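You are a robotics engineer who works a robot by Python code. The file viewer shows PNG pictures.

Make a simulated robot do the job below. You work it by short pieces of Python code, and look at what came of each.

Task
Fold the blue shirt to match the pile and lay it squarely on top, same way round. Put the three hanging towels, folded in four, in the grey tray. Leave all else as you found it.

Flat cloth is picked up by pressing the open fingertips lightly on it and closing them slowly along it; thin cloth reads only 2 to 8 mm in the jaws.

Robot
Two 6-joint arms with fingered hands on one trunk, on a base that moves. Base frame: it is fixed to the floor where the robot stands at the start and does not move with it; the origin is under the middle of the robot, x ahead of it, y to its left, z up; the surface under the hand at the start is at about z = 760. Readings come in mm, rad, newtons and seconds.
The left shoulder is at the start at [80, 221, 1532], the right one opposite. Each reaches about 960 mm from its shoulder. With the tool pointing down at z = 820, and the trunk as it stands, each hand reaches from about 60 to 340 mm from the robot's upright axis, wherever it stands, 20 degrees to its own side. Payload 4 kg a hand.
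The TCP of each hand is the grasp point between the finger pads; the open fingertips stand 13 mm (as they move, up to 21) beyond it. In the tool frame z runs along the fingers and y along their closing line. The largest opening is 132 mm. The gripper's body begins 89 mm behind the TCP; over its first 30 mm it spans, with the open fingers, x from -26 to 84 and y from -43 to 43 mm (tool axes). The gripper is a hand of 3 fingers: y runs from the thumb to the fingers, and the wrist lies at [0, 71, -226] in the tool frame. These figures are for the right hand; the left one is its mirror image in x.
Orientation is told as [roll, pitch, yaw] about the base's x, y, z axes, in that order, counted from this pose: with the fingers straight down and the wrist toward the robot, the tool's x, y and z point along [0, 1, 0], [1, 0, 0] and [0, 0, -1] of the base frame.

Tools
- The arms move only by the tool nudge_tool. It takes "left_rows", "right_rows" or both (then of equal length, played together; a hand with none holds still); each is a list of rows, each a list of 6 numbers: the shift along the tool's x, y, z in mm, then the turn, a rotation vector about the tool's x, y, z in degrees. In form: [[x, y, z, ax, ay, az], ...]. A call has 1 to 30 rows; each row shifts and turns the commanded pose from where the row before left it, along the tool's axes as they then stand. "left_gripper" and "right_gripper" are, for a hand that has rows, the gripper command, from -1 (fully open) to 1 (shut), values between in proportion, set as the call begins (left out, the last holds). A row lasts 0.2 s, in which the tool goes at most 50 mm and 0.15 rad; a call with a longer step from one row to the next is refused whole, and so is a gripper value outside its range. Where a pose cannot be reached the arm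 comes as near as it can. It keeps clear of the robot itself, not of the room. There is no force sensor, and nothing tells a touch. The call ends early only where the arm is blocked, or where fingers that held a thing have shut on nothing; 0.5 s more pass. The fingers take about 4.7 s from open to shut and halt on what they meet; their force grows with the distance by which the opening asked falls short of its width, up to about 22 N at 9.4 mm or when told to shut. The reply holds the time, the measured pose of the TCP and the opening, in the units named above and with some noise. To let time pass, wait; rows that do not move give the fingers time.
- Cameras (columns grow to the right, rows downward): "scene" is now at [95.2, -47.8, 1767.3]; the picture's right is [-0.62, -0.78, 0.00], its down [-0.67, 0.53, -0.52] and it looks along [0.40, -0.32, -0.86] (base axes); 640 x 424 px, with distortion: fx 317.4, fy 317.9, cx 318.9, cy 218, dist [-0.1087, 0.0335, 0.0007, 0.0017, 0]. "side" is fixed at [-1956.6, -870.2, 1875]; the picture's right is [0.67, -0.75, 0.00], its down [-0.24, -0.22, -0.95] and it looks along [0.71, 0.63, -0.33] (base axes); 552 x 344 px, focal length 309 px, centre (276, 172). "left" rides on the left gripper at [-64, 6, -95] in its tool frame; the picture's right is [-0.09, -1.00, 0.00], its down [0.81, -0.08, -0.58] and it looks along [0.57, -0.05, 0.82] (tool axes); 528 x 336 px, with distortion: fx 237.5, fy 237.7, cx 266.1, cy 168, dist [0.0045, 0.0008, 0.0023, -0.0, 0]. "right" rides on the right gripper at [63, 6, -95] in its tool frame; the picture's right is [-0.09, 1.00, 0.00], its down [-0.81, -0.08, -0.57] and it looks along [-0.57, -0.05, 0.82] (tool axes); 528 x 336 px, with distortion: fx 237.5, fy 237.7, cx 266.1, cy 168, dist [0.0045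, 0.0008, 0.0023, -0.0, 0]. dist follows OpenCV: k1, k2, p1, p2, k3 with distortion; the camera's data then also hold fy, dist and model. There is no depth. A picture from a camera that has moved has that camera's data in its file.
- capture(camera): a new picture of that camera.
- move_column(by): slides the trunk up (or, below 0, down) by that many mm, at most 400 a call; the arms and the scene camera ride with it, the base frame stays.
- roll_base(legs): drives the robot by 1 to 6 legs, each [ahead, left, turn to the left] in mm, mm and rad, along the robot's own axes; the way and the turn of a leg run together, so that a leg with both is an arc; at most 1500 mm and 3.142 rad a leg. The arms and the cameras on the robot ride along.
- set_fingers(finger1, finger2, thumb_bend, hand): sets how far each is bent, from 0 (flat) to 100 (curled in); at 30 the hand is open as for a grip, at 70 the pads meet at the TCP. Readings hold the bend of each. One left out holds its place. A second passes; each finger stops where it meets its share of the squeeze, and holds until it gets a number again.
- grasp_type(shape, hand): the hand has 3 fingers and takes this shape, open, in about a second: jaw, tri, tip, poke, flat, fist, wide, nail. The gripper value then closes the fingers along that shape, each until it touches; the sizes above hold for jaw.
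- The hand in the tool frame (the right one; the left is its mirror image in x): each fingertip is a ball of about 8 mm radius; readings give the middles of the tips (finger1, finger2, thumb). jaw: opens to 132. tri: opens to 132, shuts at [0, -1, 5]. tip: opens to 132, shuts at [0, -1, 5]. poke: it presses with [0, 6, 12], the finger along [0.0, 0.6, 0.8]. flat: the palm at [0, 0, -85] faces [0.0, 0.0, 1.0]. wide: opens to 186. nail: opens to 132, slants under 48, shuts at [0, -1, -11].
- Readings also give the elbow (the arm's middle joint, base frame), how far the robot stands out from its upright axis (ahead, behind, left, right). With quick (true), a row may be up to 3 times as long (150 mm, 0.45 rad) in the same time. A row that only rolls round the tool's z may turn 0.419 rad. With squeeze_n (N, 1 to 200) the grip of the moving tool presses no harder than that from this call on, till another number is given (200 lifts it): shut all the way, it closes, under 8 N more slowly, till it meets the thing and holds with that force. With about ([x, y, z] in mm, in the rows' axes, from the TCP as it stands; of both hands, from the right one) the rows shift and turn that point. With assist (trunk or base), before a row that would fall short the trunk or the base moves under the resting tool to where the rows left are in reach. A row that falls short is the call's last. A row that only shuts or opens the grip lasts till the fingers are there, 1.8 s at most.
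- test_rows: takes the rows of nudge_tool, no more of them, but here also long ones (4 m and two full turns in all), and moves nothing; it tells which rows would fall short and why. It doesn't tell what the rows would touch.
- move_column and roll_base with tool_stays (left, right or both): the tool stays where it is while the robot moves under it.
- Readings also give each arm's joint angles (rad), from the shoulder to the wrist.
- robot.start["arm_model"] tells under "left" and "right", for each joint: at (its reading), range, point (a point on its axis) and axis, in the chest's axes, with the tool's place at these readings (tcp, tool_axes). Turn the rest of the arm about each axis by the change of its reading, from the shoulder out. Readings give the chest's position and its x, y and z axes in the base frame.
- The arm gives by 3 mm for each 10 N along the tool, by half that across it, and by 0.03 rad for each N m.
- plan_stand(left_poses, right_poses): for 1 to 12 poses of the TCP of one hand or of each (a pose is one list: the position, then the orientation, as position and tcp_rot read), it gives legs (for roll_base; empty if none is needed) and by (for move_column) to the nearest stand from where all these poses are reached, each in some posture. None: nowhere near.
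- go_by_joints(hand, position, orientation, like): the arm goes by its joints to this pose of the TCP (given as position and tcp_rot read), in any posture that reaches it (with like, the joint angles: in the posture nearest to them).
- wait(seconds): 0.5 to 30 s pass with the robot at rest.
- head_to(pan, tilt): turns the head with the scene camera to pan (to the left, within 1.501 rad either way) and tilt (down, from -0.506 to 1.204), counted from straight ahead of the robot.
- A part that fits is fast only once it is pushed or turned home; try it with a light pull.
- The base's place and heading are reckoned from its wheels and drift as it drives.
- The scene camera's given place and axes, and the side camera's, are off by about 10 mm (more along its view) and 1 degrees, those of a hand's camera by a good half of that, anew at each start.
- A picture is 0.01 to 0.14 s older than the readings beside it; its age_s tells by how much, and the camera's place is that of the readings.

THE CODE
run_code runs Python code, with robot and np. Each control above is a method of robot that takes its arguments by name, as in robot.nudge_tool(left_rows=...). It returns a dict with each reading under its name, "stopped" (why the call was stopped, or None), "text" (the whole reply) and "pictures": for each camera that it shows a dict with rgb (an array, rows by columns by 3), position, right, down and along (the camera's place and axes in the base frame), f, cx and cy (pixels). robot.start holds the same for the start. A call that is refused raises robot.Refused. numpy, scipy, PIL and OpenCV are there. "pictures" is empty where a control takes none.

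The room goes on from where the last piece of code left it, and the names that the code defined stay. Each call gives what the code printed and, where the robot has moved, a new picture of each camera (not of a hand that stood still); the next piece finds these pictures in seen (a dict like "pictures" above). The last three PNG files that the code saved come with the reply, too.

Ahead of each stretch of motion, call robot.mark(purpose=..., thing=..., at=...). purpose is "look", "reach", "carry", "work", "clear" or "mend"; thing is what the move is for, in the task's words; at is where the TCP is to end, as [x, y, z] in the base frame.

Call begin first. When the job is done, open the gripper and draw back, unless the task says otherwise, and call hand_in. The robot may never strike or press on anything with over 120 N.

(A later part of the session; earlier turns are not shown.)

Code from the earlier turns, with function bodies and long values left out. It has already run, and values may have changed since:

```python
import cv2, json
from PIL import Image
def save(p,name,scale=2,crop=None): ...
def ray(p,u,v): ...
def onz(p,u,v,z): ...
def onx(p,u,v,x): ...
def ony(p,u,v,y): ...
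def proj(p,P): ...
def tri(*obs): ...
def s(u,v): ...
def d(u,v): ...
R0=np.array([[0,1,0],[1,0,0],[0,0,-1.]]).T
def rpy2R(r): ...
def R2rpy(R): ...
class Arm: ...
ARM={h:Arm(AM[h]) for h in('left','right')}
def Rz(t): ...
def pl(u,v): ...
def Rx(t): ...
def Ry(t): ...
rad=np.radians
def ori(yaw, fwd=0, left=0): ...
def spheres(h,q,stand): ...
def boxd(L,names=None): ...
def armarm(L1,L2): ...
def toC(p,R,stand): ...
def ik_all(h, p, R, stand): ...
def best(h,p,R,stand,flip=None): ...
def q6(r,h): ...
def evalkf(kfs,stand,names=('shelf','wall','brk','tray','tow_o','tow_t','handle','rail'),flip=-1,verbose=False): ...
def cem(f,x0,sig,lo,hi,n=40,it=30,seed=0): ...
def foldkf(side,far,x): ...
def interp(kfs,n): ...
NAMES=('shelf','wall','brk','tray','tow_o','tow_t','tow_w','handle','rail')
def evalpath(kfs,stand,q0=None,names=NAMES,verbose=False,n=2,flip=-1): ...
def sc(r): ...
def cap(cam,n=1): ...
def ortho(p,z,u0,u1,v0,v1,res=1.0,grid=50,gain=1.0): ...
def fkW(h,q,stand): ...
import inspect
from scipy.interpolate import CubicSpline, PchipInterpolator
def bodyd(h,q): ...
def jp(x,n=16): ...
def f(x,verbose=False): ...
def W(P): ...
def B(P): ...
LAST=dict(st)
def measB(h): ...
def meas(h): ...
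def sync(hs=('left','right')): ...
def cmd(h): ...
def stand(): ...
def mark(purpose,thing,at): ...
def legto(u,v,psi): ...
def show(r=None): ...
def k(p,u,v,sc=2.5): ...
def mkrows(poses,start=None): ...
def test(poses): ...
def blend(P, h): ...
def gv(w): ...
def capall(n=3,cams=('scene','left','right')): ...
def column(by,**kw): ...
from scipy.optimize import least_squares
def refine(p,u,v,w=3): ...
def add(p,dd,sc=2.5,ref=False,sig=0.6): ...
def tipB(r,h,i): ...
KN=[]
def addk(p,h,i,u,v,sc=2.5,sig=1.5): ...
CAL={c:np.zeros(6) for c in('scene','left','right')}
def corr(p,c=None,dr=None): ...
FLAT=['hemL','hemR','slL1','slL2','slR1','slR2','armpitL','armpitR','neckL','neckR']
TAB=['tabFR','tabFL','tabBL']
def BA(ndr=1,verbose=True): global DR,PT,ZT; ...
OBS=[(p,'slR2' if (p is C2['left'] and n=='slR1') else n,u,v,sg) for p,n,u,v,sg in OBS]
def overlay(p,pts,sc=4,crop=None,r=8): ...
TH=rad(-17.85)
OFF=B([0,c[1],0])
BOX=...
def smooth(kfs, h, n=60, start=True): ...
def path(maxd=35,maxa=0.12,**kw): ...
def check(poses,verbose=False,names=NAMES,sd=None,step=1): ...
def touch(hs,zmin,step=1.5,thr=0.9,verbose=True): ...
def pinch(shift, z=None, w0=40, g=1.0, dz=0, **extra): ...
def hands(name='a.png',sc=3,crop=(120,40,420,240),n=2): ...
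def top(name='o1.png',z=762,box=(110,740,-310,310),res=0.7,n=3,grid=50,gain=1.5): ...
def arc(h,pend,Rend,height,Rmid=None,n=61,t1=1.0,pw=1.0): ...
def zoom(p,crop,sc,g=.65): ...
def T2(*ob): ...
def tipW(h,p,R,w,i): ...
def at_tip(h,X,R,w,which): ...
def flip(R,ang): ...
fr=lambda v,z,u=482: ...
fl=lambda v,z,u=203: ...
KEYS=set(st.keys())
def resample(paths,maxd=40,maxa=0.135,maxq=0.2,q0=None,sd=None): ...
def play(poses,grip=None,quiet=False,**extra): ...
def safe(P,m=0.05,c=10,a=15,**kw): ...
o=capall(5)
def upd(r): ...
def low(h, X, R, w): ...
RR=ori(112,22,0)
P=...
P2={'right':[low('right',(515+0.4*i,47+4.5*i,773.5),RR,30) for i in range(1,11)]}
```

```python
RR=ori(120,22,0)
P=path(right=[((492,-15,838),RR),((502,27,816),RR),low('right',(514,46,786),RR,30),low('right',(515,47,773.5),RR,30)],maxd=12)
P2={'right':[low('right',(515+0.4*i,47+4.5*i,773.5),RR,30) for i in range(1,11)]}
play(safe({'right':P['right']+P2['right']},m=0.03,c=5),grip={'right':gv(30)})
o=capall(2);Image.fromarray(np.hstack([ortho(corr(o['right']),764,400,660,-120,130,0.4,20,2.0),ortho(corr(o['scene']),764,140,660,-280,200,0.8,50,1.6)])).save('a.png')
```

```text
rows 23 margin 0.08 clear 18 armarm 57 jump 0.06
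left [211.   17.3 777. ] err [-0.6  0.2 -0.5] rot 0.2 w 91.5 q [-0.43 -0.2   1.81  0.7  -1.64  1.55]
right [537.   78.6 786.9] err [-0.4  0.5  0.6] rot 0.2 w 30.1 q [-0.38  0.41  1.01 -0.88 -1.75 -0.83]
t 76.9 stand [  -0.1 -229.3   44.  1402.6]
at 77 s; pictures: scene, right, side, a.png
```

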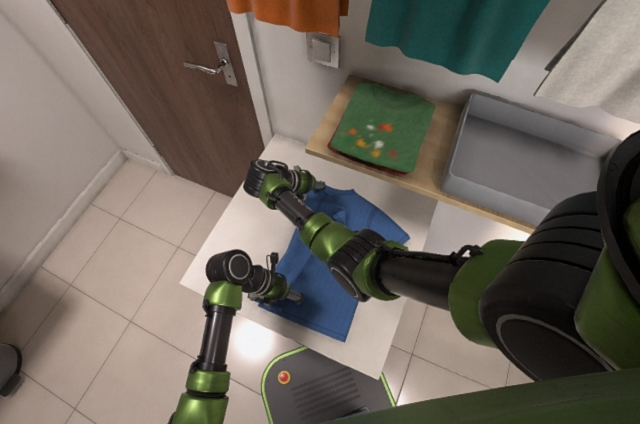

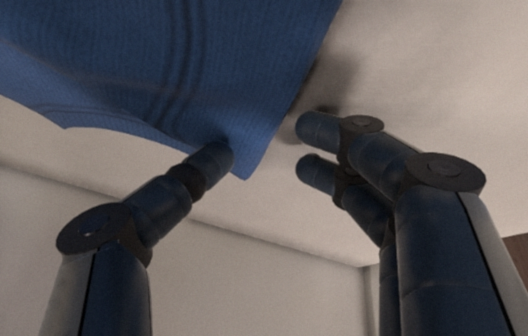

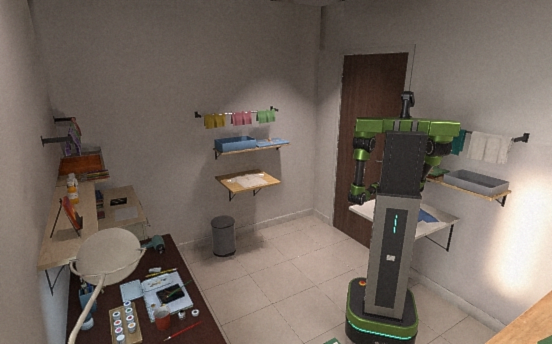

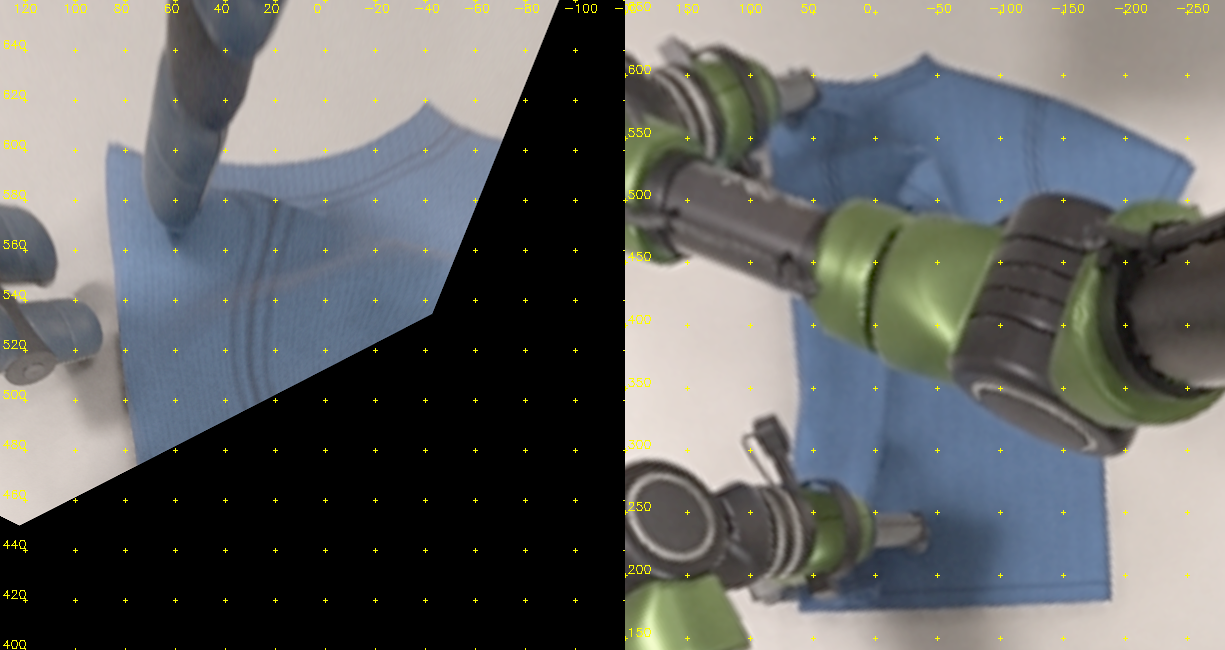

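```python
RR=ori(118,12,0);pl_,Rl=cmd('left')
mark('mend','blue shirt, left fold',low('right',(440,90,773),RR,30)[0])
P=path(right=[((520,72,812),ori(120,18)),((470,30,806),RR),low('right',(435,30,784),RR,30),low('right',(435,31,773),RR,30)],
       left=[(pl_+[0,3,25],Rl),((170,60,850),ori(106,8,0)),((130,120,880),ori(100,15,0)),((120,150,890),ori(95,20,0))],maxd=16)
P['right']+=[low('right',(435,31+5*i,773),RR,30) for i in range(1,12)];P['left']+=[P['left'][-1]]*11
e=P['right'][-1]
P['right']+=[(e[0]+[-5*i,4*i,14*i],RR) for i in range(1,5)];P['left']+=[P['left'][-1]]*4
play(safe(P,m=0.02,c=5),grip={'left':gv(30)})
o=capall(2);Image.fromarray(np.hstack([ortho(corr(o['right']),764,400,660,-120,130,0.4,20,2.0),ortho(corr(o['scene']),764,140,660,-280,200,0.8,50,1.6)])).save('a.png')
```

```text
rows 29 margin -0.20 clear 29 armarm 75 jump 0.11
l [212  18 785] [-0.4 -0.2  1.8  0.7 -1.7  1.6] m0.35 shelf 221 | r [533  77 802] [-0.4  0.4  1.1 -0.9 -1.8 -0.9] m0.23 shelf 56 | aa 78
l [198  33 823] [-0.3 -0.2  2.   0.7 -1.7  1.5] m0.27 shelf 232 | r [498  55 810] [-0.4  0.3  1.3 -0.8 -1.9 -1. ] m0.12 shelf 37 | aa 77
l [170  60 850] [-0.2 -0.3  2.1  0.8 -1.8  1.4] m0.17 shelf 254 | r [470  30 806] [-0.4  0.2  1.4 -0.8 -1.9 -1. ] m0.06 shelf 29 | aa 87
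l [144  95 870] [ 0.  -0.3  2.2  0.8 -2.   1.2] m0.01 shelf 283 | r [459  19 799] [-0.4  0.2  1.4 -0.8 -1.9 -1. ] m0.06 shelf 35 | aa 105
l [124 135 886] [ 0.2 -0.3  2.2  0.8 -2.2  1. ] m-0.15 shelf 316 | r [455  15 789] [-0.4  0.2  1.4 -0.7 -1.9 -0.9] m0.08 shelf 42 | aa 139
l [120 150 890] [ 0.3 -0.3  2.1  0.8 -2.2  0.9] m-0.20 shelf 328 | r [455  26 782] [-0.4  0.2  1.3 -0.7 -1.9 -0.9] m0.09 shelf 49 | aa 150
l [120 150 890] [ 0.3 -0.3  2.1  0.8 -2.2  0.9] m-0.20 shelf 328 | r [455  41 782] [-0.4  0.2  1.3 -0.7 -1.9 -0.9] m0.09 shelf 57 | aa 146
l [120 150 890] [ 0.3 -0.3  2.1  0.8 -2.2  0.9] m-0.20 shelf 328 | r [455  56 782] [-0.4  0.3  1.2 -0.7 -1.9 -0.9] m0.10 shelf 65 | aa 143
l [120 150 890] [ 0.3 -0.3  2.1  0.8 -2.2  0.9] m-0.20 shelf 328 | r [455  71 782] [-0.5  0.3  1.1 -0.7 -1.9 -0.9] m0.11 shelf 75 | aa 140
l [120 150 890] [ 0.3 -0.3  2.1  0.8 -2.2  0.9] m-0.20 shelf 328 | r [440  83 824] [-0.5  0.3  1.3 -0.7 -2.  -0.9] m-0.01 shelf 81 | aa 123
l [120 150 890] [ 0.3 -0.3  2.1  0.8 -2.2  0.9] m-0.20 shelf 328 | r [435  87 838] [-0.5  0.3  1.3 -0.7 -2.1 -0.9] m-0.04 shelf 81 | aa 119
rows 29 margin -0.20 clear 29 armarm 77 jump 0.22
Traceback (most recent call last):
  File "code44", line 9, in <module>
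    play(safe(P,m=0.02,c=5),grip={'left':gv(30)})
         ~~~~^^^^^^^^^^^^^^
  File "code37", line 37, in safe
    if not(r[0]>m and r[1]>c and r[2]>a): check(P,**{**kw,'verbose':True,'step':3});raise RuntimeError('unsafe')
                                                                                    ^^^^^^^^^^^^^^^^^^^^^^^^^^^^
RuntimeError: unsafe
at 77 s; pictures: none, as the robot has not moved
```

```python
def tl(yaw,tilt,side=0):
    # yaw of the closing line; tilt: fingers point toward +y (the side of the two fingers); side: lean about tool y
    return Rz(rad(yaw))@R0@Rx(rad(-tilt))@Ry(rad(side))
print(tl(-90,50)[:,2])
def rfold(x):
    a,b,c,e,y1=x
    return [{'left':((508,-226,775),tl(-116,0,0)),'right':((203,-168,775),tl(-86+e,0))},
            {'left':((500,-210,805),Ry(rad(-a))@tl(-110,10)),'right':((201,-160,800),tl(-86+e,12))},
            {'left':((492,-100,885),Ry(rad(-b))@tl(-86,35)),'right':((197,-115,825),tl(-86+e,35))},
            {'left':((485,45,795),tl(y1,c)),'right':((193,-48,795),tl(-86+e,55))}]
def f(x): return sc(evalpath(rfold(x[4:]),tuple(x[:4])))
x,fv=cem(f,[0,100,-45,1380,15,20,55,0,-58],[40,60,10,40,5,5,4,5,5],[-150,-200,-90,1250,0,0,50,-15,-70],[40,400,0,1500,25,30,62,15,-50],n=36,it=30);XR=x
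print(x.round(),fv);print(np.round(evalpath(rfold(x[4:]),tuple(x[:4]),verbose=True),2))
```

```text
[ 0.   -0.77 -0.64]
[  39.  115.  -45. 1449.   25.   27.   53.   -9.  -52.] -15.064559493833752
l [ 508 -226  775] [-0.4  0.7  0.4 -0.5 -1.6 -0.8] m0.38 shelf -6 | r [ 203 -168  775] [-0.3 -0.2  1.7  0.6 -1.8  1.2] m0.26 shelf 211 | aa 128
l [ 504 -218  790] [-0.4  0.4  0.9 -0.6 -1.7 -0.7] m0.28 shelf -7 | r [ 202 -164  788] [-0.4 -0.2  1.8  0.6 -1.7  1.3] m0.30 shelf 209 | aa 88
l [ 500 -210  805] [-0.5  0.3  1.1 -0.7 -1.8 -0.5] m0.26 shelf 17 | r [ 201 -160  800] [-0.5 -0.3  1.8  0.5 -1.7  1.4] m0.34 shelf 209 | aa 56
l [ 496 -155  845] [-0.4 -0.   1.6 -0.6 -1.7 -0.5] m0.30 shelf 5 | r [ 199 -138  812] [-0.7 -0.3  1.9  0.3 -1.6  1.6] m0.43 shelf 212 | aa 60
l [ 492 -100  885] [-0.3 -0.3  2.  -0.5 -1.5 -0.4] m0.46 shelf 11 | r [ 197 -115  825] [-1.  -0.3  1.9  0.1 -1.6  1.8] m0.44 shelf 207 | aa 53
l [488 -28 840] [-0.  -0.4  2.  -0.2 -1.3 -0.3] m0.61 shelf 18 | r [195 -82 810] [-1.2 -0.2  1.7 -0.1 -1.6  2.1] m0.45 shelf 204 | aa 59
l [485  45 795] [ 0.4 -0.5  1.9  0.1 -1.1 -0.5] m0.62 shelf 89 | r [193 -48 795] [-1.4 -0.1  1.5 -0.2 -1.6  2.3] m0.42 shelf 210 | aa 33
[ 0.26 -6.93 32.98  0.52]
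at 77 s; pictures: none, as the robot has not moved
```

```python
def spheres(h,q,stand):
    p,R,P,A=ARM[h].fk(q); sg=1 if h=='right' else -1
    L=[]
    def seg(a,b,r,n):
        for t in np.linspace(0,1,n): L.append(np.r_[a+(b-a)*t,r])
    T=lambda x,y,z:p+R@np.array([sg*x,y,z])
    seg(P[1],P[2],55,5);seg(P[2]-22*A[2],P[2]+22*A[2],60,2);seg(P[2],P[3],52,3);seg(P[3],P[4],42,6)
    seg(P[4]-18*A[4],P[4]+18*A[4],49,2);seg(P[4],P[5],43,3);seg(P[5],T(0,0,-110),41,3);seg(T(30,6,-108),T(66,6,-104),20,2)
    seg(T(0,28,-80),T(0,24,-35),24,3);seg(T(0,-28,-80),T(0,-26,-35),18,3)
    L=np.array(L); L[:,:3]=L[:,:3]@Rz(rad(stand[2])).T+np.array([stand[0],stand[1],stand[3]]); return L
BOX['shelf']=([468,-790,1073],[730,40,1096])
def rfold(x):
    a,b,c,e,y1=x
    return [{'left':((503,-222,775),Ry(rad(-5))@tl(-120,0,0)),'right':((203,-168,775),tl(-86+e,0))},
            {'left':((497,-210,805),Ry(rad(-a))@tl(-112,10)),'right':((201,-160,800),tl(-86+e,12))},
            {'left':((488,-100,880),Ry(rad(-b))@tl(-86,35)),'right':((197,-115,825),tl(-86+e,35))},
            {'left':((480,40,795),tl(y1,c)),'right':((193,-48,795),tl(-86+e,55))}]
x,fv=cem(f,[20,115,-45,1420,20,25,55,-5,-55],[30,50,10,40,5,5,4,5,5],[-150,-200,-90,1250,0,0,50,-15,-70],[35,400,0,1500,25,30,62,15,-50],n=36,it=30);XR=x
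print(x.round(),fv);print(np.round(evalpath(rfold(x[4:]),tuple(x[:4]),verbose=True),2))
def hfold(x):
    y,a,c=x
    return [{'left':((572,60,775),tl(180-y,0)),'right':((578,-60,775),tl(180+y,0))},
            {'left':((545,60,790),Ry(rad(-a/2))@tl(180-y,0)),'right':((550,-60,790),Ry(rad(-a/2))@tl(180+y,0))},
            {'left':((400,50,900),Ry(rad(-a))@tl(180-y,0)),'right':((405,-70,900),Ry(rad(-a))@tl(180+y,0))},
            {'left':((215,35,800),Ry(rad(-c))@tl(180-y,0)),'right':((222,-85,800),Ry(rad(-c))@tl(180+y,0))}]
g=lambda x: sc(evalpath(hfold(x[4:]),tuple(x[:4]),n=3))
x,fv=cem(g,[-120,0,0,1280,20,35,45],[40,30,10,40,5,5,5],[-300,-200,-60,1100,5,15,35],[30,200,60,1500,25,50,60],n=36,it=25);XH=x
print(x.round(),fv);print(np.round(evalpath(hfold(x[4:]),tuple(x[:4]),verbose=True),2))
```

```text
[  35.   96.  -38. 1456.   25.   28.   53.   -8.  -53.] 21.400711590078732
l [ 503 -222  775] [-0.5  0.7  0.4 -0.6 -1.5 -0.7] m0.33 shelf 18 | r [ 203 -168  775] [-0.2 -0.3  1.7  0.6 -1.7  1.2] m0.31 shelf 220 | aa 117
l [ 500 -216  790] [-0.5  0.5  0.8 -0.7 -1.7 -0.7] m0.34 shelf 17 | r [ 202 -164  788] [-0.3 -0.3  1.8  0.6 -1.6  1.3] m0.36 shelf 218 | aa 86
l [ 497 -210  805] [-0.6  0.3  1.  -0.7 -1.7 -0.6] m0.31 shelf 34 | r [ 201 -160  800] [-0.4 -0.3  1.9  0.5 -1.6  1.4] m0.40 shelf 217 | aa 61
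l [ 492 -155  842] [-0.5  0.   1.6 -0.6 -1.7 -0.5] m0.35 shelf 22 | r [ 199 -138  812] [-0.7 -0.4  1.9  0.3 -1.5  1.7] m0.49 shelf 219 | aa 64
l [ 488 -100  880] [-0.4 -0.2  1.9 -0.5 -1.5 -0.4] m0.52 shelf 29 | r [ 197 -115  825] [-1.  -0.3  1.9  0.1 -1.5  2. ] m0.47 shelf 213 | aa 60
l [484 -30 838] [-0.1 -0.4  1.9 -0.2 -1.3 -0.4] m0.67 shelf 31 | r [195 -82 810] [-1.2 -0.2  1.7 -0.1 -1.5  2.2] m0.46 shelf 212 | aa 64
l [480  40 795] [ 0.2 -0.5  1.8  0.1 -1.1 -0.5] m0.67 shelf 97 | r [193 -48 795] [-1.4 -0.1  1.5 -0.2 -1.6  2.4] m0.42 shelf 222 | aa 42
[ 0.31 16.7  41.99  0.53]
[ -51.   -6.    2. 1500.    9.   40.   37.] -0.40774699047349217
l [572  60 775] [-0.3  0.6  0.5 -0.3 -0.4 -2.8] m0.21 shelf 23 | r [578 -60 775] [-0.3  0.5  0.6 -0.2 -0.4 -2.8] m0.21 brk 6 | aa 11
l [558  60 782] [-0.4  0.3  0.8 -0.5 -0.4 -2.6] m0.39 shelf 37 | r [564 -60 782] [-0.3  0.3  0.9 -0.5 -0.4 -2.6] m0.41 shelf 24 | aa 15
l [545  60 790] [-0.4  0.2  1.  -0.9 -0.3 -2.1] m0.85 shelf 57 | r [550 -60 790] [-0.3  0.2  1.  -0.9 -0.3 -2.1] m0.86 shelf 47 | aa 28
l [472  55 845] [-0.5 -0.1  1.4 -1.2 -0.4 -1.9] m1.05 shelf 96 | r [478 -65 845] [-0.5 -0.1  1.5 -1.2 -0.4 -1.9] m1.01 shelf 91 | aa 36
l [400  50 900] [-0.7 -0.3  1.7 -1.5 -0.6 -1.6] m0.83 shelf 118 | r [405 -70 900] [-0.6 -0.4  1.7 -1.6 -0.6 -1.6] m0.77 shelf 114 | aa 38
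l [308  42 850] [-1.1 -0.4  1.6 -1.6 -0.9 -1.4] m0.74 shelf 218 | r [314 -78 850] [-1.  -0.5  1.7 -1.6 -0.9 -1.3] m0.67 shelf 214 | aa 32
l [215  35 800] [-1.6 -0.4  1.5 -1.4 -1.3 -1.2] m0.30 shelf 320 | r [222 -85 800] [-1.6 -0.5  1.5 -1.4 -1.4 -1.1] m0.31 shelf 315 | aa 26
[ 0.21  6.37 11.42  0.59]
at 77 s; pictures: none, as the robot has not moved
```

```python
RR=ori(122,12,0)
mark('mend','blue shirt, left fold',low('right',(440,88,773),RR,30)[0])
P=path(right=[((522,72,808),ori(120,19)),((472,30,804),RR),low('right',(438,30,784),RR,30),low('right',(438,31,773),RR,30)],maxd=16)
P['right']+=[low('right',(438,31+5*i,773),RR,30) for i in range(1,12)]
play(safe(P,m=0.02,c=5))
def jpath(h,qs,n=50,sd=None,q0=None):
    sd=sd or stand();Q=[q6(LAST,h) if q0 is None else q0]+list(qs);t=np.arange(len(Q))
    QQ=PchipInterpolator(t,np.array(Q))(np.linspace(0,len(Q)-1,n)) if len(Q)>2 else np.linspace(Q[0],Q[1],n)
    P=[fkW(h,q,sd) for q in QQ];return blend(P,h) if q0 is None else P
def ikW(h,p,R,sd=None,q=None):
    sd=sd or stand()
    if q is None: return best(h,p,R,sd,-1)[0]
    return ARM[h].ik(*toC(p,R,sd),q,it=30,lim=False)[0]
S2=(35,96,-38,1402)
qL=ikW('left',(370,-60,880),ori(-112,28),S2);qR=ikW('right',(190,-160,860),ori(-100,5,-15),S2)
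qL1=ikW('left',cmd('left')[0]+[0,0,45],ori(110,8),q=q6(LAST,'left'));qR1=ikW('right',cmd('right')[0]+[-10,0,45],ori(125,20),q=q6(LAST,'right'))
print(qL,qR,qL1,qR1)
P=resample({'left':jpath('left',[qL1,(qL1+qL)/2+[0.15,0,0,0,0,0],qL]),'right':jpath('right',[qR1,(qR1+qR)/2,qR])},maxd=40,maxa=0.14)
check(P,True,step=2)
def basecheck(S_to,qs,names=NAMES+('table','pile'),n=9):
    s0=stand();lg=legto(*S_to[:3]);out=[]
    for t in np.linspace(0,1,n):
        th=lg[2]*t;V=np.eye(2) if abs(th)<1e-4 else np.array([[np.sin(th),-(1-np.cos(th))],[1-np.cos(th),np.sin(th)]])/th
        dl=Rz(rad(s0[2]))[:2,:2]@V@(np.array(lg[:2])*t);sd=(s0[0]+dl[0],s0[1]+dl[1],s0[2]+np.degrees(th),S_to[3])
        bd=boxd(np.vstack([spheres(h,q,sd) for h,q in qs.items()]),names);out.append((np.round(sd[:3]).astype(int).tolist(),min(bd,key=bd.get),round(min(bd.values()))))
    print(out);return min(o[2] for o in out)
basecheck(S2,{'left':qL,'right':qR})
```

```text
rows 20 margin 0.10 clear 45 armarm 57 jump 0.07
left [210.9  17.3 776.9] err [-0.7  0.2 -0.6] rot 0.2 w 91.5 q [-0.43 -0.2   1.81  0.7  -1.64  1.55]
right [458.2  72.9 783. ] err [-0.6  0.1  0.5] rot 0.2 w 30.1 q [-0.46  0.32  1.18 -0.74 -1.87 -0.93]
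t 81.6 stand [  -0.3 -229.3   44.  1402.6]
[-0.88 -0.08  1.88 -0.95 -2.34 -0.74] [-0.44 -0.48  2.28  0.47 -1.69  1.56] [-0.39 -0.29  1.99  0.75 -1.59  1.56] [-0.54  0.28  1.32 -0.89 -1.95 -0.96]
l [212  17 806] [-0.4 -0.3  1.9  0.7 -1.6  1.6] m0.41 shelf 240 | r [456  69 805] [-0.5  0.3  1.2 -0.9 -1.9 -1. ] m0.08 shelf 105 | aa 48
l [214  39 817] [-0.4 -0.3  2.   0.6 -1.6  1.4] m0.37 shelf 233 | r [445  75 823] [-0.5  0.2  1.4 -0.8 -1.9 -0.8] m0.08 shelf 96 | aa 44
l [216  69 813] [-0.4 -0.3  2.   0.5 -1.7  1.2] m0.30 shelf 235 | r [437  74 817] [-0.5  0.2  1.5 -0.7 -1.9 -0.6] m0.10 shelf 89 | aa 45
l [218  94 814] [-0.4 -0.2  2.   0.3 -1.8  1. ] m0.23 shelf 237 | r [430  67 814] [-0.5  0.1  1.6 -0.6 -1.9 -0.3] m0.13 shelf 85 | aa 35
l [219 116 818] [-0.4 -0.2  2.   0.2 -1.9  0.8] m0.15 shelf 228 | r [421  55 813] [-0.5  0.   1.7 -0.4 -1.9 -0.1] m0.15 shelf 88 | aa 22
l [219 132 824] [-0.5 -0.2  1.9 -0.  -1.9  0.5] m0.08 shelf 218 | r [410  38 815] [-0.5 -0.1  1.7 -0.3 -1.8  0.2] m0.18 shelf 91 | aa 12
l [217 140 830] [-0.5 -0.2  1.9 -0.2 -2.   0.3] m0.00 shelf 208 | r [397  15 819] [-0.5 -0.1  1.8 -0.1 -1.8  0.4] m0.20 shelf 95 | aa 7
l [216 139 838] [-0.6 -0.2  1.9 -0.4 -2.1  0.1] m-0.07 shelf 198 | r [380 -11 825] [-0.5 -0.2  1.9 -0.  -1.8  0.7] m0.23 shelf 100 | aa 3
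l [214 130 847] [-0.6 -0.1  1.9 -0.5 -2.2 -0.2] m-0.15 shelf 187 | r [358 -39 832] [-0.5 -0.3  2.   0.1 -1.8  0.9] m0.25 shelf 105 | aa -2
l [210 114 859] [-0.7 -0.1  1.9 -0.7 -2.2 -0.4] m-0.22 shelf 178 | r [329 -68 840] [-0.5 -0.4  2.1  0.3 -1.7  1.2] m0.28 shelf 112 | aa -6
l [205  93 873] [-0.8 -0.1  1.9 -0.9 -2.3 -0.6] m-0.29 shelf 172 | r [294 -97 852] [-0.4 -0.4  2.2  0.4 -1.7  1.4] m0.30 shelf 120 | aa -16
l [201  81 881] [-0.9 -0.1  1.9 -1.  -2.3 -0.7] m-0.33 shelf 170 | r [ 275 -111  861] [-0.4 -0.5  2.3  0.5 -1.7  1.6] m0.29 shelf 124 | aa -28
rows 22 margin -0.33 clear 85 armarm -28 jump 0.26
[([0, -229, 44], 'table', 105), ([-23, -190, 34], 'table', 105), ([-38, -148, 24], 'table', 105), ([-45, -104, 13], 'table', 105), ([-44, -59, 3], 'table', 105), ([-35, -15, -7], 'table', 105), ([-19, 27, -17], 'table', 105), ([5, 65, -28], 'table', 105), ([35, 99, -38], 'table', 105)]
at 82 s; pictures: scene, right, side
```

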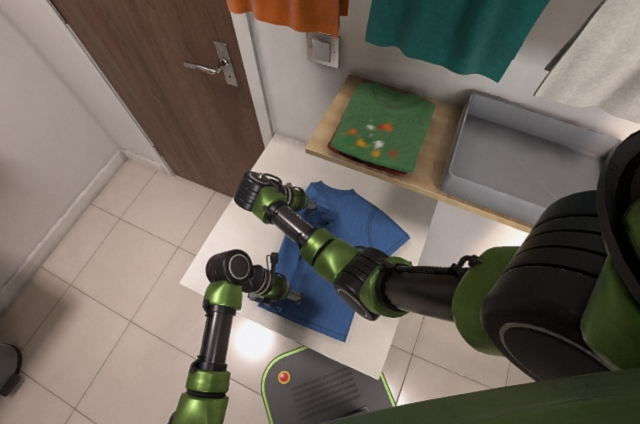

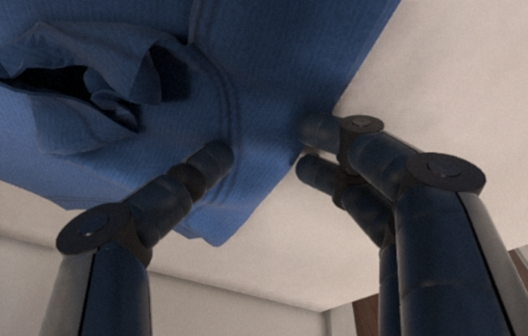

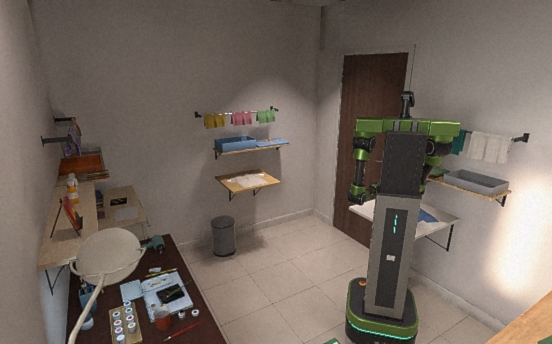

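```python
qL=np.array([-0.15,-0.4,2.2,-0.45,-1.6,-0.55]);qR=np.array([-0.1,-0.35,2.15,0.55,-1.7,1.2])
qL1=ikW('left',cmd('left')[0]+[0,8,55],ori(110,8),q=q6(LAST,'left'));qR1=ikW('right',cmd('right')[0]+[-15,0,55],ori(127,20),q=q6(LAST,'right'))
P=resample({'left':jpath('left',[qL1,(qL1+qL)/2+[0.1,0,0.05,0,0.05,0],qL]),'right':jpath('right',[qR1,(qR1+qR)/2+[0,0,0.06,0,0.05,0],qR])},maxd=40,maxa=0.14)
safe(P,m=0.03,c=15,a=25);print(min(p[2] for h in P for p,R in P[h][3:]))
c=basecheck(S2,{'left':qL,'right':qR})
if c>30:
    mark('reach','blue shirt, right sleeve and hem corner',(503,-222,775))
    play(P);S7=top('o1.png',box=(130,680,-300,200),res=0.8)
    r=upd(robot.roll_base(legs=[legto(*S2[:3])]));sync();show(r)
    r=upd(robot.head_to(pan=0.3,tilt=1.15))
    S8=top('o2.png',box=(110,740,-310,310),res=0.8)
```

```text
rows 22 margin 0.06 clear 25 armarm 36 jump 0.17
835.4167615773404
[([0, -229, 44], 'shelf', 38), ([-23, -190, 34], 'shelf', 52), ([-38, -148, 24], 'shelf', 72), ([-45, -104, 13], 'shelf', 97), ([-44, -59, 3], 'table', 99), ([-35, -15, -7], 'table', 99), ([-19, 27, -17], 'table', 99), ([5, 65, -28], 'shelf', 68), ([35, 99, -38], 'shelf', 25)]
at 82 s; pictures: none, as the robot has not moved
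```

```python
qL=np.array([-0.2,-0.52,2.27,-0.45,-1.52,-0.55])
P=resample({'left':jpath('left',[qL1,(qL1+qL)/2+[0.1,0,0.05,0,0.05,0],qL]),'right':jpath('right',[qR1,(qR1+qR)/2+[0,0,0.06,0,0.05,0],qR])},maxd=40,maxa=0.14)
safe(P,m=0.03,c=15,a=25);print(min(p[2] for h in P for p,R in P[h][3:]))
c=basecheck(S2,{'left':qL,'right':qR})
if c>30:
    mark('reach','blue shirt, right sleeve and hem corner',(503,-222,775))
    play(P);S7=top('o1.png',box=(130,680,-300,200),res=0.8)
    r=upd(robot.roll_base(legs=[legto(*S2[:3])]));sync();show(r)
    r=upd(robot.head_to(pan=0.3,tilt=1.15))
    S8=top('o2.png',box=(110,740,-310,310),res=0.8)
```

```text
rows 22 margin 0.06 clear 25 armarm 34 jump 0.17
835.4123431109088
[([0, -229, 44], 'shelf', 38), ([-23, -190, 34], 'shelf', 52), ([-38, -148, 24], 'shelf', 72), ([-45, -104, 13], 'shelf', 97), ([-44, -59, 3], 'table', 99), ([-35, -15, -7], 'table', 99), ([-19, 27, -17], 'table', 99), ([5, 65, -28], 'table', 99), ([35, 99, -38], 'shelf', 65)]
left [139.4 194.4 889.6] err [ 0.  -0.5  0.6] rot 0.3 w 91.5 q [-0.2  -0.52  2.28 -0.45 -1.52 -0.56]
right [372.1 -73.4 855.6] err [-0.7 -0.4  1.2] rot 0.3 w 30.1 q [-0.1  -0.36  2.16  0.55 -1.7   1.2 ]
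t 86.6 stand [  -1.7 -230.9   44.  1402.6]
NOTE {'cut short': 'leg 1'}
left [473.9  22.9 889.3] err [0. 0. 0.] rot 0.0 w 91.5 q [-0.2  -0.52  2.28 -0.45 -1.52 -0.56]
right [ 241.9 -246.8  855.5] err [0. 0. 0.] rot 0.0 w 30.1 q [-0.1  -0.36  2.16  0.55 -1.7   1.2 ]
t 90.6 stand [  32.1  100.3  -37.7 1402.6]
at 92 s; pictures: scene, right, left, side, o1.png, o2.png
```

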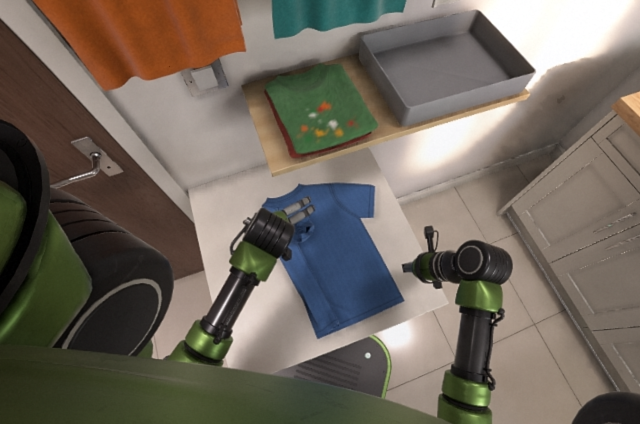

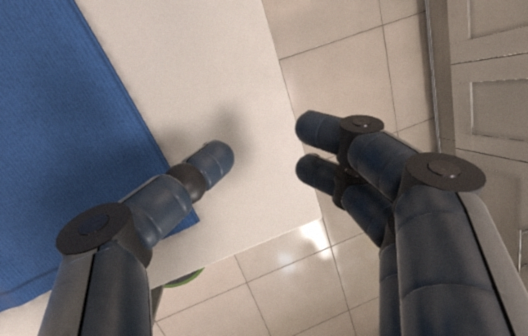

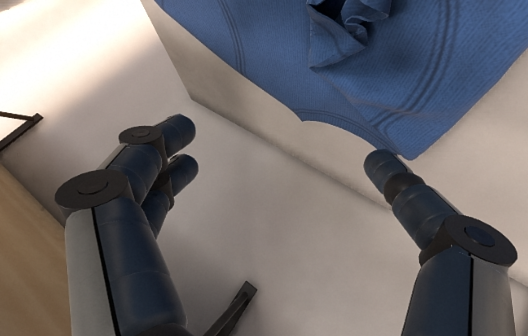

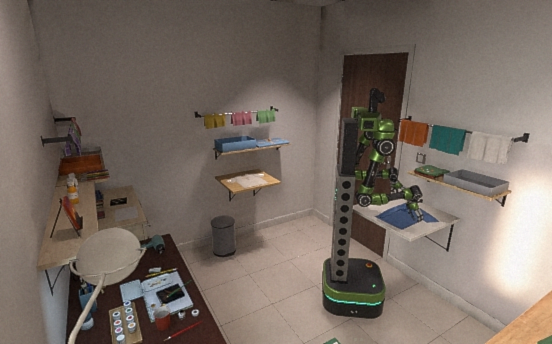

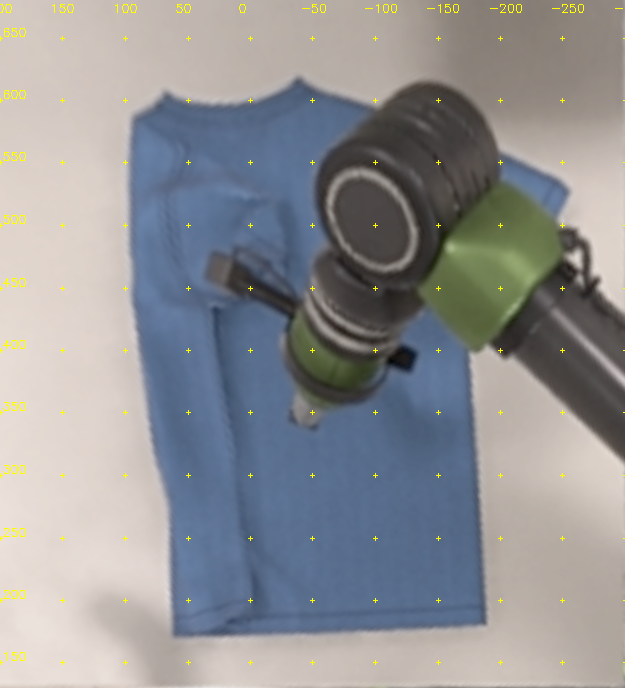

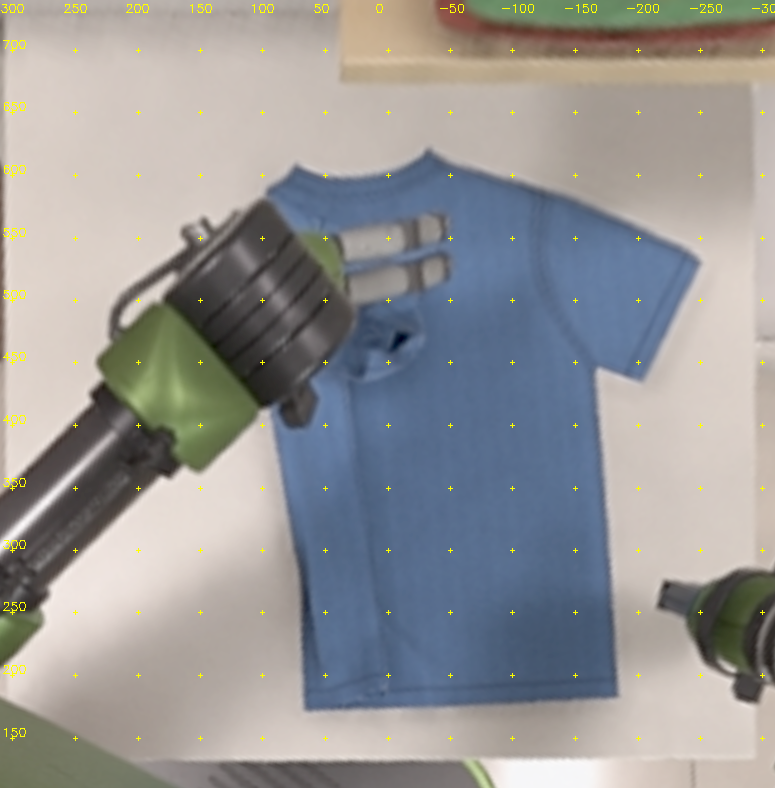

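```python
C9=capall(4)
for c in C9.values(): c['drift']=1
add(C9['scene'],dict(tabFR=(448,304),tabBL=(189,190),shFL=(273,172),shBL=(243,85),white=(333,124),white2=(314,115),orange=(304,128),red=(352,123),trayFL=(406,108),trayBL=(361,35),tealBL=(275,37),orBR=(245,50),orBL=(108,88)),1,False,0.9)
add(C9['scene'],dict(hemR2=(404,301),hemL2=(317,338),slR22=(375,185),slR12=(374,217),neckR2=(299,183),neckL2=(266,195)),1,True)
add(C9['right'],dict(hemR2=(199,222),tabFR=(322,217)),1,True)
add(C9['left'],dict(neckR2=(303,121),tabBR=(190,98)),1,True)
add(S7,dict(hemR2=tuple(proj(corr(S7),B([181,-188,762]))[0]),hemL2=tuple(proj(corr(S7),B([171,60.5,762]))[0]),slR22=tuple(proj(corr(S7),B([528,-255,762]))[0]),neckR2=tuple(proj(corr(S7),B([617.5,-39,762]))[0]),neckL2=tuple(proj(corr(S7),B([606,67,762]))[0])),1,False)
FLAT+=['hemR2','hemL2','slR22','slR12','neckR2','neckL2'];TAB+=['tabBR']
src=inspect.getsource(BA) if False else None
def BA(ndr=1,verbose=True):
    global PT,ZT,DR
    names=sorted({o[1] for o in OBS});P0=[]
    for n in names:
        ob=[(o[0],o[2],o[3]) for o in OBS if o[1]==n]
        P0.append(PT[n] if n in PT else onz(*ob[0],760) if n in FLAT+TAB else tri(*ob)[0])
    def un(x): return {c:x[6*i:6*i+6] for i,c in enumerate(CAL)},x[18:18+3*ndr].reshape(-1,3),x[18+3*ndr],dict(zip(names,x[19+3*ndr:].reshape(-1,3)))
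    def res(x):
        cal,dr,zt,P=un(x);r=[];cache={}
        def cc(p):
            if id(p) not in cache: cache[id(p)]=corr(p,cal[p['cam']],dr[p['drift']] if 'drift' in p else None)
            return cache[id(p)]
        for p,n,u,v,sg in OBS: r+=list((proj(cc(p),P[n])[0]-(u,v))/sg)
        for p,X,u,v,sg in KN: r+=list((proj(corr(p,cal[p['cam']]),X)[0]-(u,v))/sg)
        for c in cal: r+=list(cal[c]/(np.array([7,7,11,.8,.8,.8])*(1 if c=='scene' else .55)))
        for dd in dr: r+=list(dd/[6,6,.6])
        for n in names:
            if n in FLAT: r.append((P[n][2]-zt-2)/.5)
            if n in TAB: r.append((P[n][2]-zt)/.5)
        r.append((zt-760)/0.4);return np.array(r)
    x=least_squares(res,np.r_[np.concatenate([CAL[c] for c in CAL]),np.zeros(3*ndr),760,np.ravel(P0)],loss='soft_l1',f_scale=2,max_nfev=25)
    cal,DR,ZT,PT=un(x.x);CAL.update(cal);print('cost',x.cost,len(x.fun),'zt',ZT,'drift',DR);print(CAL)
    for i,o in enumerate(OBS):
        e=x.fun[2*i:2*i+2]*o[4]
        if np.hypot(*e)>1.5: print('  res',o[0]['cam'],o[1],e)
    print('tips',(x.fun[2*len(OBS):2*len(OBS)+2*len(KN)]).round(1))
    if verbose: print({n:W(PT[n]).round().astype(int).tolist() for n in names})
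BA(2)
```

```text
cost 70.46348291818659 289 zt 760.2455168519173 drift [[-1.32 -4.48 -0.17]
 [-3.79 -5.35  0.01]]
{'scene': array([-3.48, -0.89,  9.6 , -0.16, -1.22,  0.06]), 'left': array([ -6.9 ,   0.99, -11.22,   0.07,  -0.58,   0.47]), 'right': array([ 0.1 ,  2.55,  0.54, -0.19,  0.52, -0.09])}
  res scene trayBL [ 0.27 -1.71]
  res scene hemR [-1.78  0.21]
  res scene shBL [-1.75  0.71]
  res scene orBR [0.01 1.8 ]
  res scene trayBL [0.35 1.75]
  res scene neckL2 [ 0.16 -1.6 ]
tips [-0.6 -1.3 -0.8  2.2  1.6 -0.   0.3 -0.4  1.   0.4 -1.4  1.6  1.6 -0.6  2.  -0.1]
{'armpitL': [438, 166, 762], 'armpitR': [438, -168, 762], 'hemL': [177, 167, 762], 'hemL2': [169, 61, 762], 'hemR': [176, -167, 762], 'hemR2': [178, -188, 763], 'neckL': [624, 54, 762], 'neckL2': [610, 68, 762], 'neckR': [623, -56, 762], 'neckR2': [617, -38, 762], 'orBL': [589, 246, 1284], 'orBR': [589, 20, 1279], 'orBRb': [622, 15, 1300], 'orTR': [597, 8, 1469], 'orange': [522, -48, 1127], 'red': [500, -140, 1129], 'shBL': [724, 37, 1095], 'shFL': [470, 37, 1092], 'slL1': [422, 203, 762], 'slL2': [512, 260, 762], 'slR1': [423, -206, 762], 'slR12': [431, -208, 762], 'slR2': [514, -260, 762], 'slR22': [527, -256, 762], 'tabBL': [724, 299, 760], 'tabBR': [728, -304, 760], 'tabFL': [131, 298, 760], 'tabFR': [131, -299, 760], 'tealBL': [593, -31, 1282], 'tealBR': [586, -265, 1282], 'tealTL': [596, -43, 1469], 'trayBL': [708, -249, 1151], 'trayFL': [490, -251, 1141], 'white': [513, -106, 1125], 'white2': [547, -76, 1128]}
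at 92 s; pictures: none, as the robot has not moved
```

```python
OFF0=OFF.copy();TH0=TH;OFF=OFF0-np.r_[DR[1][:2],0]
RF0=Ry(rad(-5))@tl(-118,0);RN0=tl(-88,-2.5)
def rf(vf=45,vn=-42):
    return [{'left':((505,-224,775),RF0),'right':((203,-167,774),RN0)},
            {'left':((499,-206,805),Ry(rad(-22))@tl(-112,10)),'right':((202,-154,798),tl(-90,12))},
            {'left':((490,-100,882),Ry(rad(-27))@tl(-86,35)),'right':((198,-112,826),tl(-92,35))},
            {'left':((480,vf,797),tl(-55,55)),'right':((193,vn,795),tl(-92,55))}]
sd=stand()
for z in(1402,1450): print(z,np.round(evalpath(rf(),sd[:3]+(z,)),2))
P=path(left=[((470,-110,850),Ry(rad(-22))@tl(-105,8)),((497,-215,805),Ry(rad(-12))@tl(-117,0)),((503,-224,790),Ry(rad(-7))@tl(-118,0))],right=[((225,-215,835),tl(-75,-2)),((205,-172,805),RN0),((203,-167,790),RN0)],maxd=25)
check(P,True,step=3)
```

```text
1402 [ 0.11 10.53 27.46  0.47]
1450 [ 0.22 10.64 34.96  0.51]
l [471  -6 883] [-0.3 -0.4  2.2 -0.5 -1.7 -0.6] m0.35 shelf 52 | r [ 238 -247  853] [-0.1 -0.3  2.1  0.6 -1.8  1.2] m0.20 shelf 197 | aa 217
l [470 -71 863] [-0.5 -0.1  2.  -0.7 -1.9 -0.7] m0.06 shelf 39 | r [ 230 -228  843] [-0.1 -0.2  2.   0.6 -2.1  1.1] m-0.08 shelf 196 | aa 122
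l [ 473 -136  840] [-0.5  0.1  1.6 -0.7 -2.  -0.8] m-0.02 shelf 27 | r [ 221 -205  829] [-0.1 -0.2  1.9  0.7 -2.2  1.1] m-0.17 shelf 177 | aa 55
l [ 490 -197  815] [-0.6  0.4  1.2 -0.7 -1.9 -0.8] m0.06 shelf 9 | r [ 209 -180  813] [-0.2 -0.2  1.9  0.7 -2.   1.2] m-0.04 shelf 199 | aa 77
l [ 503 -224  790] [-0.5  0.5  0.9 -0.6 -1.8 -0.9] m0.18 shelf 5 | r [ 203 -167  790] [-0.2 -0.3  1.9  0.7 -1.9  1.2] m0.07 shelf 212 | aa 102
rows 12 margin -0.17 clear 5 armarm 55 jump 0.38
at 92 s; pictures: none, as the robot has not moved
```

```python
column(52)
RF0=Ry(rad(-6))@tl(-122,0.5);gF=np.array([499,-221.5]);gN=np.array([203,-167.])
P=path(left=[((455,-110,860),Ry(rad(-22))@tl(-108,8)),((482,-212,803),Ry(rad(-13))@tl(-121,0)),((497,-221.5,785),Ry(rad(-7.5))@tl(-122,0.5))],right=[((225,-215,845),tl(-92,3)),((205,-172,803),RN0),((203,-167,785),RN0)],maxd=25)
play(safe(P,c=12),grip={'left':gv(30)})
def htop(name='a.png',boxes=None,z=762,res=0.3,n=2,gain=1.6,tips=True,grid=20):
    o=capall(n,tuple(boxes));ims=[]
    for h,b in boxes.items():
        im=ortho(corr(o[h]),z,*b,res,grid,gain)
        if tips and h!='scene':
            for i in range(3):
                t=W(tipB(LAST,h,i));cv2.circle(im,(int((b[3]-t[1])/res),int((b[1]-t[0])/res)),int(8/res),(255,0,0),1)
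        ims.append(im)
    Image.fromarray(np.hstack(ims)).save(name);return o
o=htop(boxes={'left':(420,570,-300,-150),'right':(140,290,-240,-90)})
```

```text
left [472.2  17.1 940. ] err [0. 0. 0.] rot 0.0 w 91.5 q [-0.2  -0.52  2.28 -0.45 -1.52 -0.56]
right [ 240.2 -252.6  906.6] err [0. 0. 0.] rot 0.0 w 30.1 q [-0.1  -0.36  2.16  0.55 -1.7   1.2 ]
t 93.2 stand [  31.1   94.8  -37.7 1454.2]
rows 13 margin 0.06 clear 13 armarm 45 jump 0.19
left [ 497.3 -221.6  785.7] err [ 0.3 -0.1  0.7] rot 0.4 w 29.5 q [-0.53  0.56  0.67 -0.65 -1.65 -0.81]
right [ 202.9 -167.1  785.8] err [-0.1 -0.1  0.8] rot 0.2 w 30.1 q [-0.21 -0.27  1.74  0.66 -1.81  1.13]
t 96.4 stand [  32.    92.9  -37.7 1454.3]
at 96 s; pictures: scene, right, left, side, a.png
```

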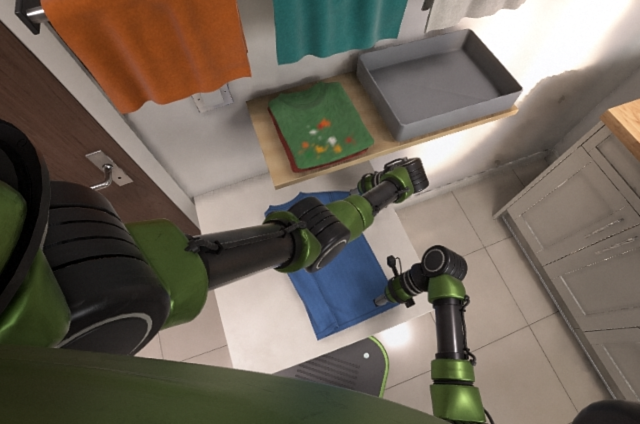

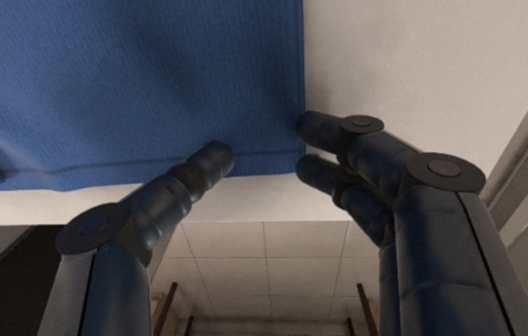

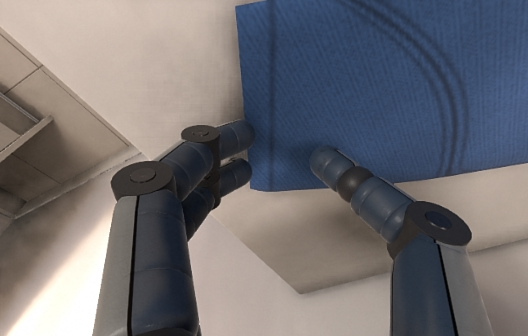

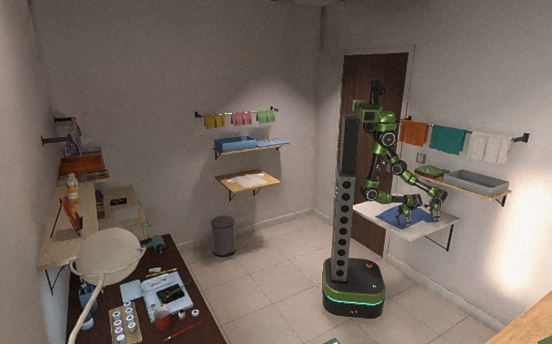

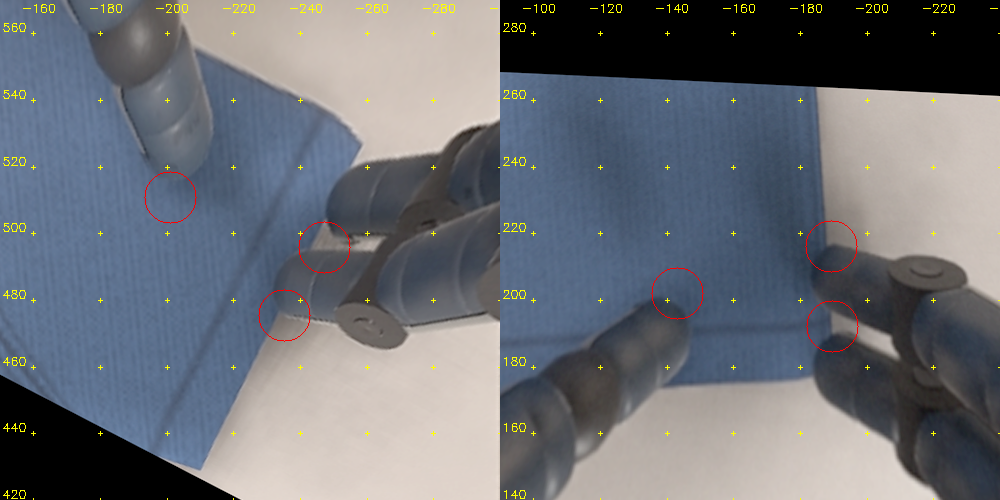

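```python
gF=np.array([499,-225.]);gN=np.array([202,-170.])
play({'left':[((*gF,z),RF0) for z in(780,777,775.2,774.4)],'right':[((*gN,z),RN0) for z in(780,776.5,774.3,773.2)]})
mark('work','blue shirt, right side fold',(480,45,797))
pinch({'left':-14,'right':-14},w0=30)
hands(sc=2.5);
```

```text
left [ 499.7 -226.1  776.3] err [ 0.7 -1.1  1.9] rot 0.1 w 29.7 q [-0.52  0.62  0.53 -0.63 -1.58 -0.78]
right [ 202.4 -170.2  774.8] err [ 0.4 -0.2  1.6] rot 0.2 w 30.6 q [-0.2  -0.26  1.7   0.65 -1.79  1.1 ]
t 97.8 stand [  31.5   93.   -37.7 1454.3]
left [ 507.  -214.   776.9] err [ 0.6 -0.8  1.8] rot 0.3 w 0.0 q [-0.5   0.57  0.63 -0.64 -1.61 -0.83]
right [ 202.2 -156.4  775.9] err [ 0.7 -0.4  2.1] rot 0.3 w 0.0 q [-0.24 -0.28  1.71  0.67 -1.76  1.14]
t 99.9 stand [  31.6   93.   -37.7 1454.2]
left [[-12.5, 5.8, 6.0], [13.0, 5.2, 6.6], [-0.2, -6.2, 4.8]] [70.0, 71.0, 70.0]
right [[11.8, 5.1, 5.9], [-12.2, 5.7, 5.2], [-0.5, -7.9, 4.9]] [71.0, 71.0, 70.0]
at 100 s; pictures: scene, right, left, side, a.png
```

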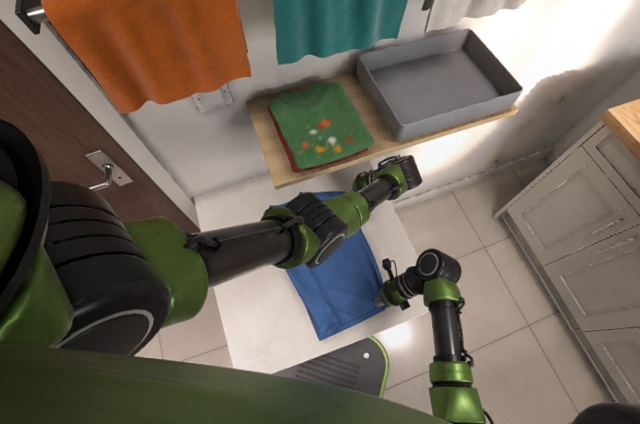

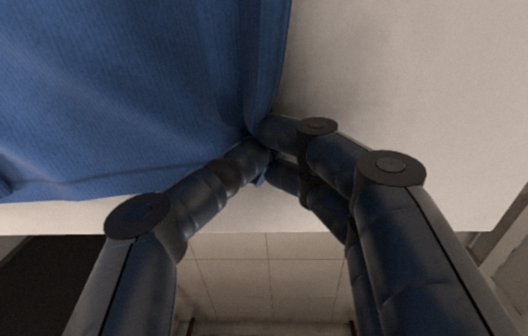

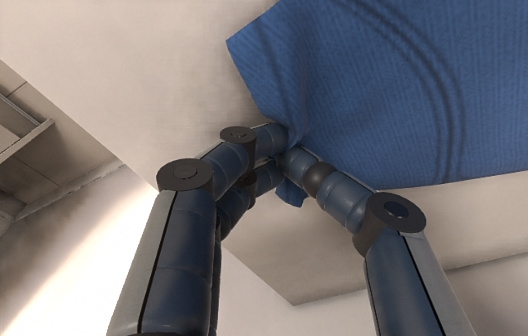

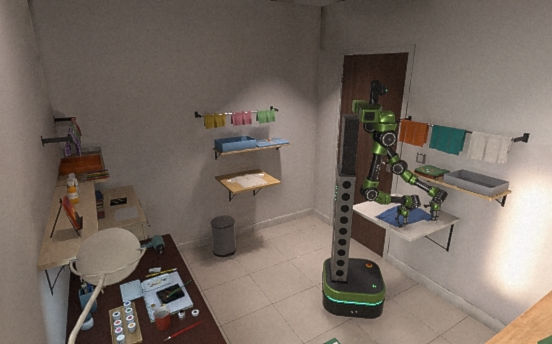

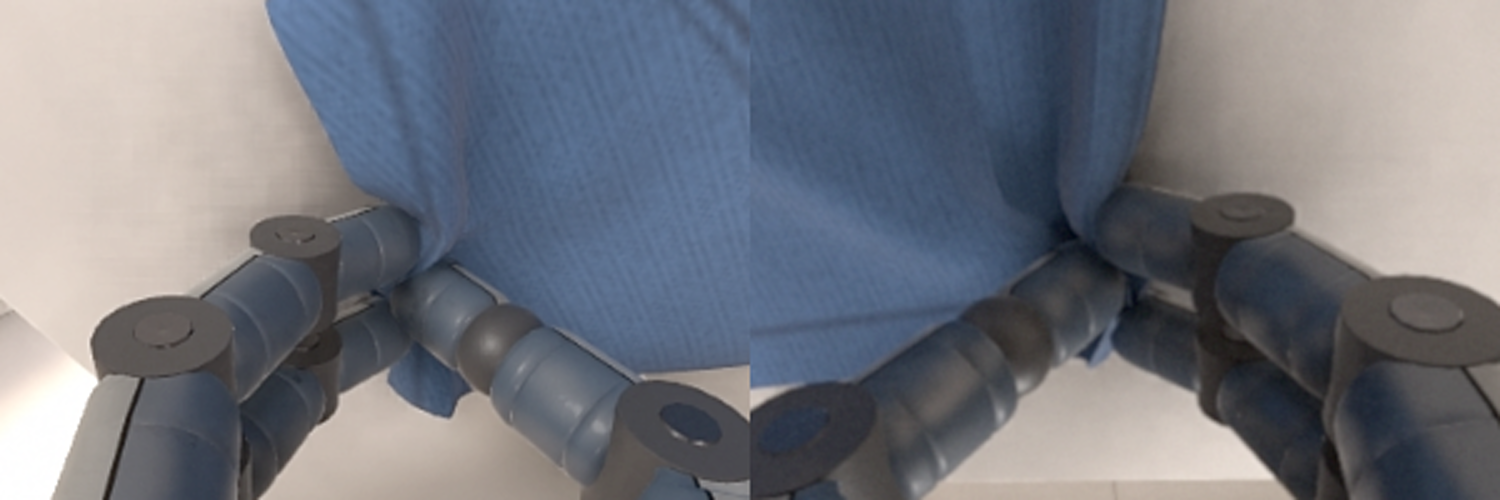

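```python
P=path(left=[((499,-203,803),Ry(rad(-21))@tl(-114,8)),((492,-160,848),Ry(rad(-28))@tl(-102,20)),((488,-88,872),Ry(rad(-27))@tl(-86,36)),((487,-20,848),Ry(rad(-14))@tl(-70,48)),((488,26,802),tl(-56,56))],
       right=[((201,-151,789),tl(-89,8)),((200,-135,803),tl(-90,20)),((198,-112,809),tl(-91,36)),((196,-90,804),tl(-92,48)),((195,-74,794),tl(-92,56))],maxd=14,maxa=0.07)
safe(P,c=10,a=20)
play(P)
o=capall(2);Image.fromarray(np.hstack([ortho(corr(o['scene']),764,140,660,-220,200,0.7,50,1.6),np.vstack([zoom(o['left'],(100,0,460,185),2),zoom(o['right'],(100,0,460,187),2)])[:743]])).save('a.png')
```

```text
rows 25 margin 0.28 clear 16 armarm 59 jump 0.13
left [488.1  24.3 804.7] err [ 0.1 -1.7  2.7] rot 0.6 w 0.0 q [ 0.26 -0.46  1.81  0.16 -1.12 -0.64]
right [195.7 -73.4 794.5] err [0.7 0.6 0.5] rot 0.2 w 0.0 q [-1.36 -0.14  1.53 -0.21 -1.58  2.32]
t 106.9 stand [  31.4   95.1  -37.7 1454.3]
at 107 s; pictures: scene, right, left, side, a.png
```

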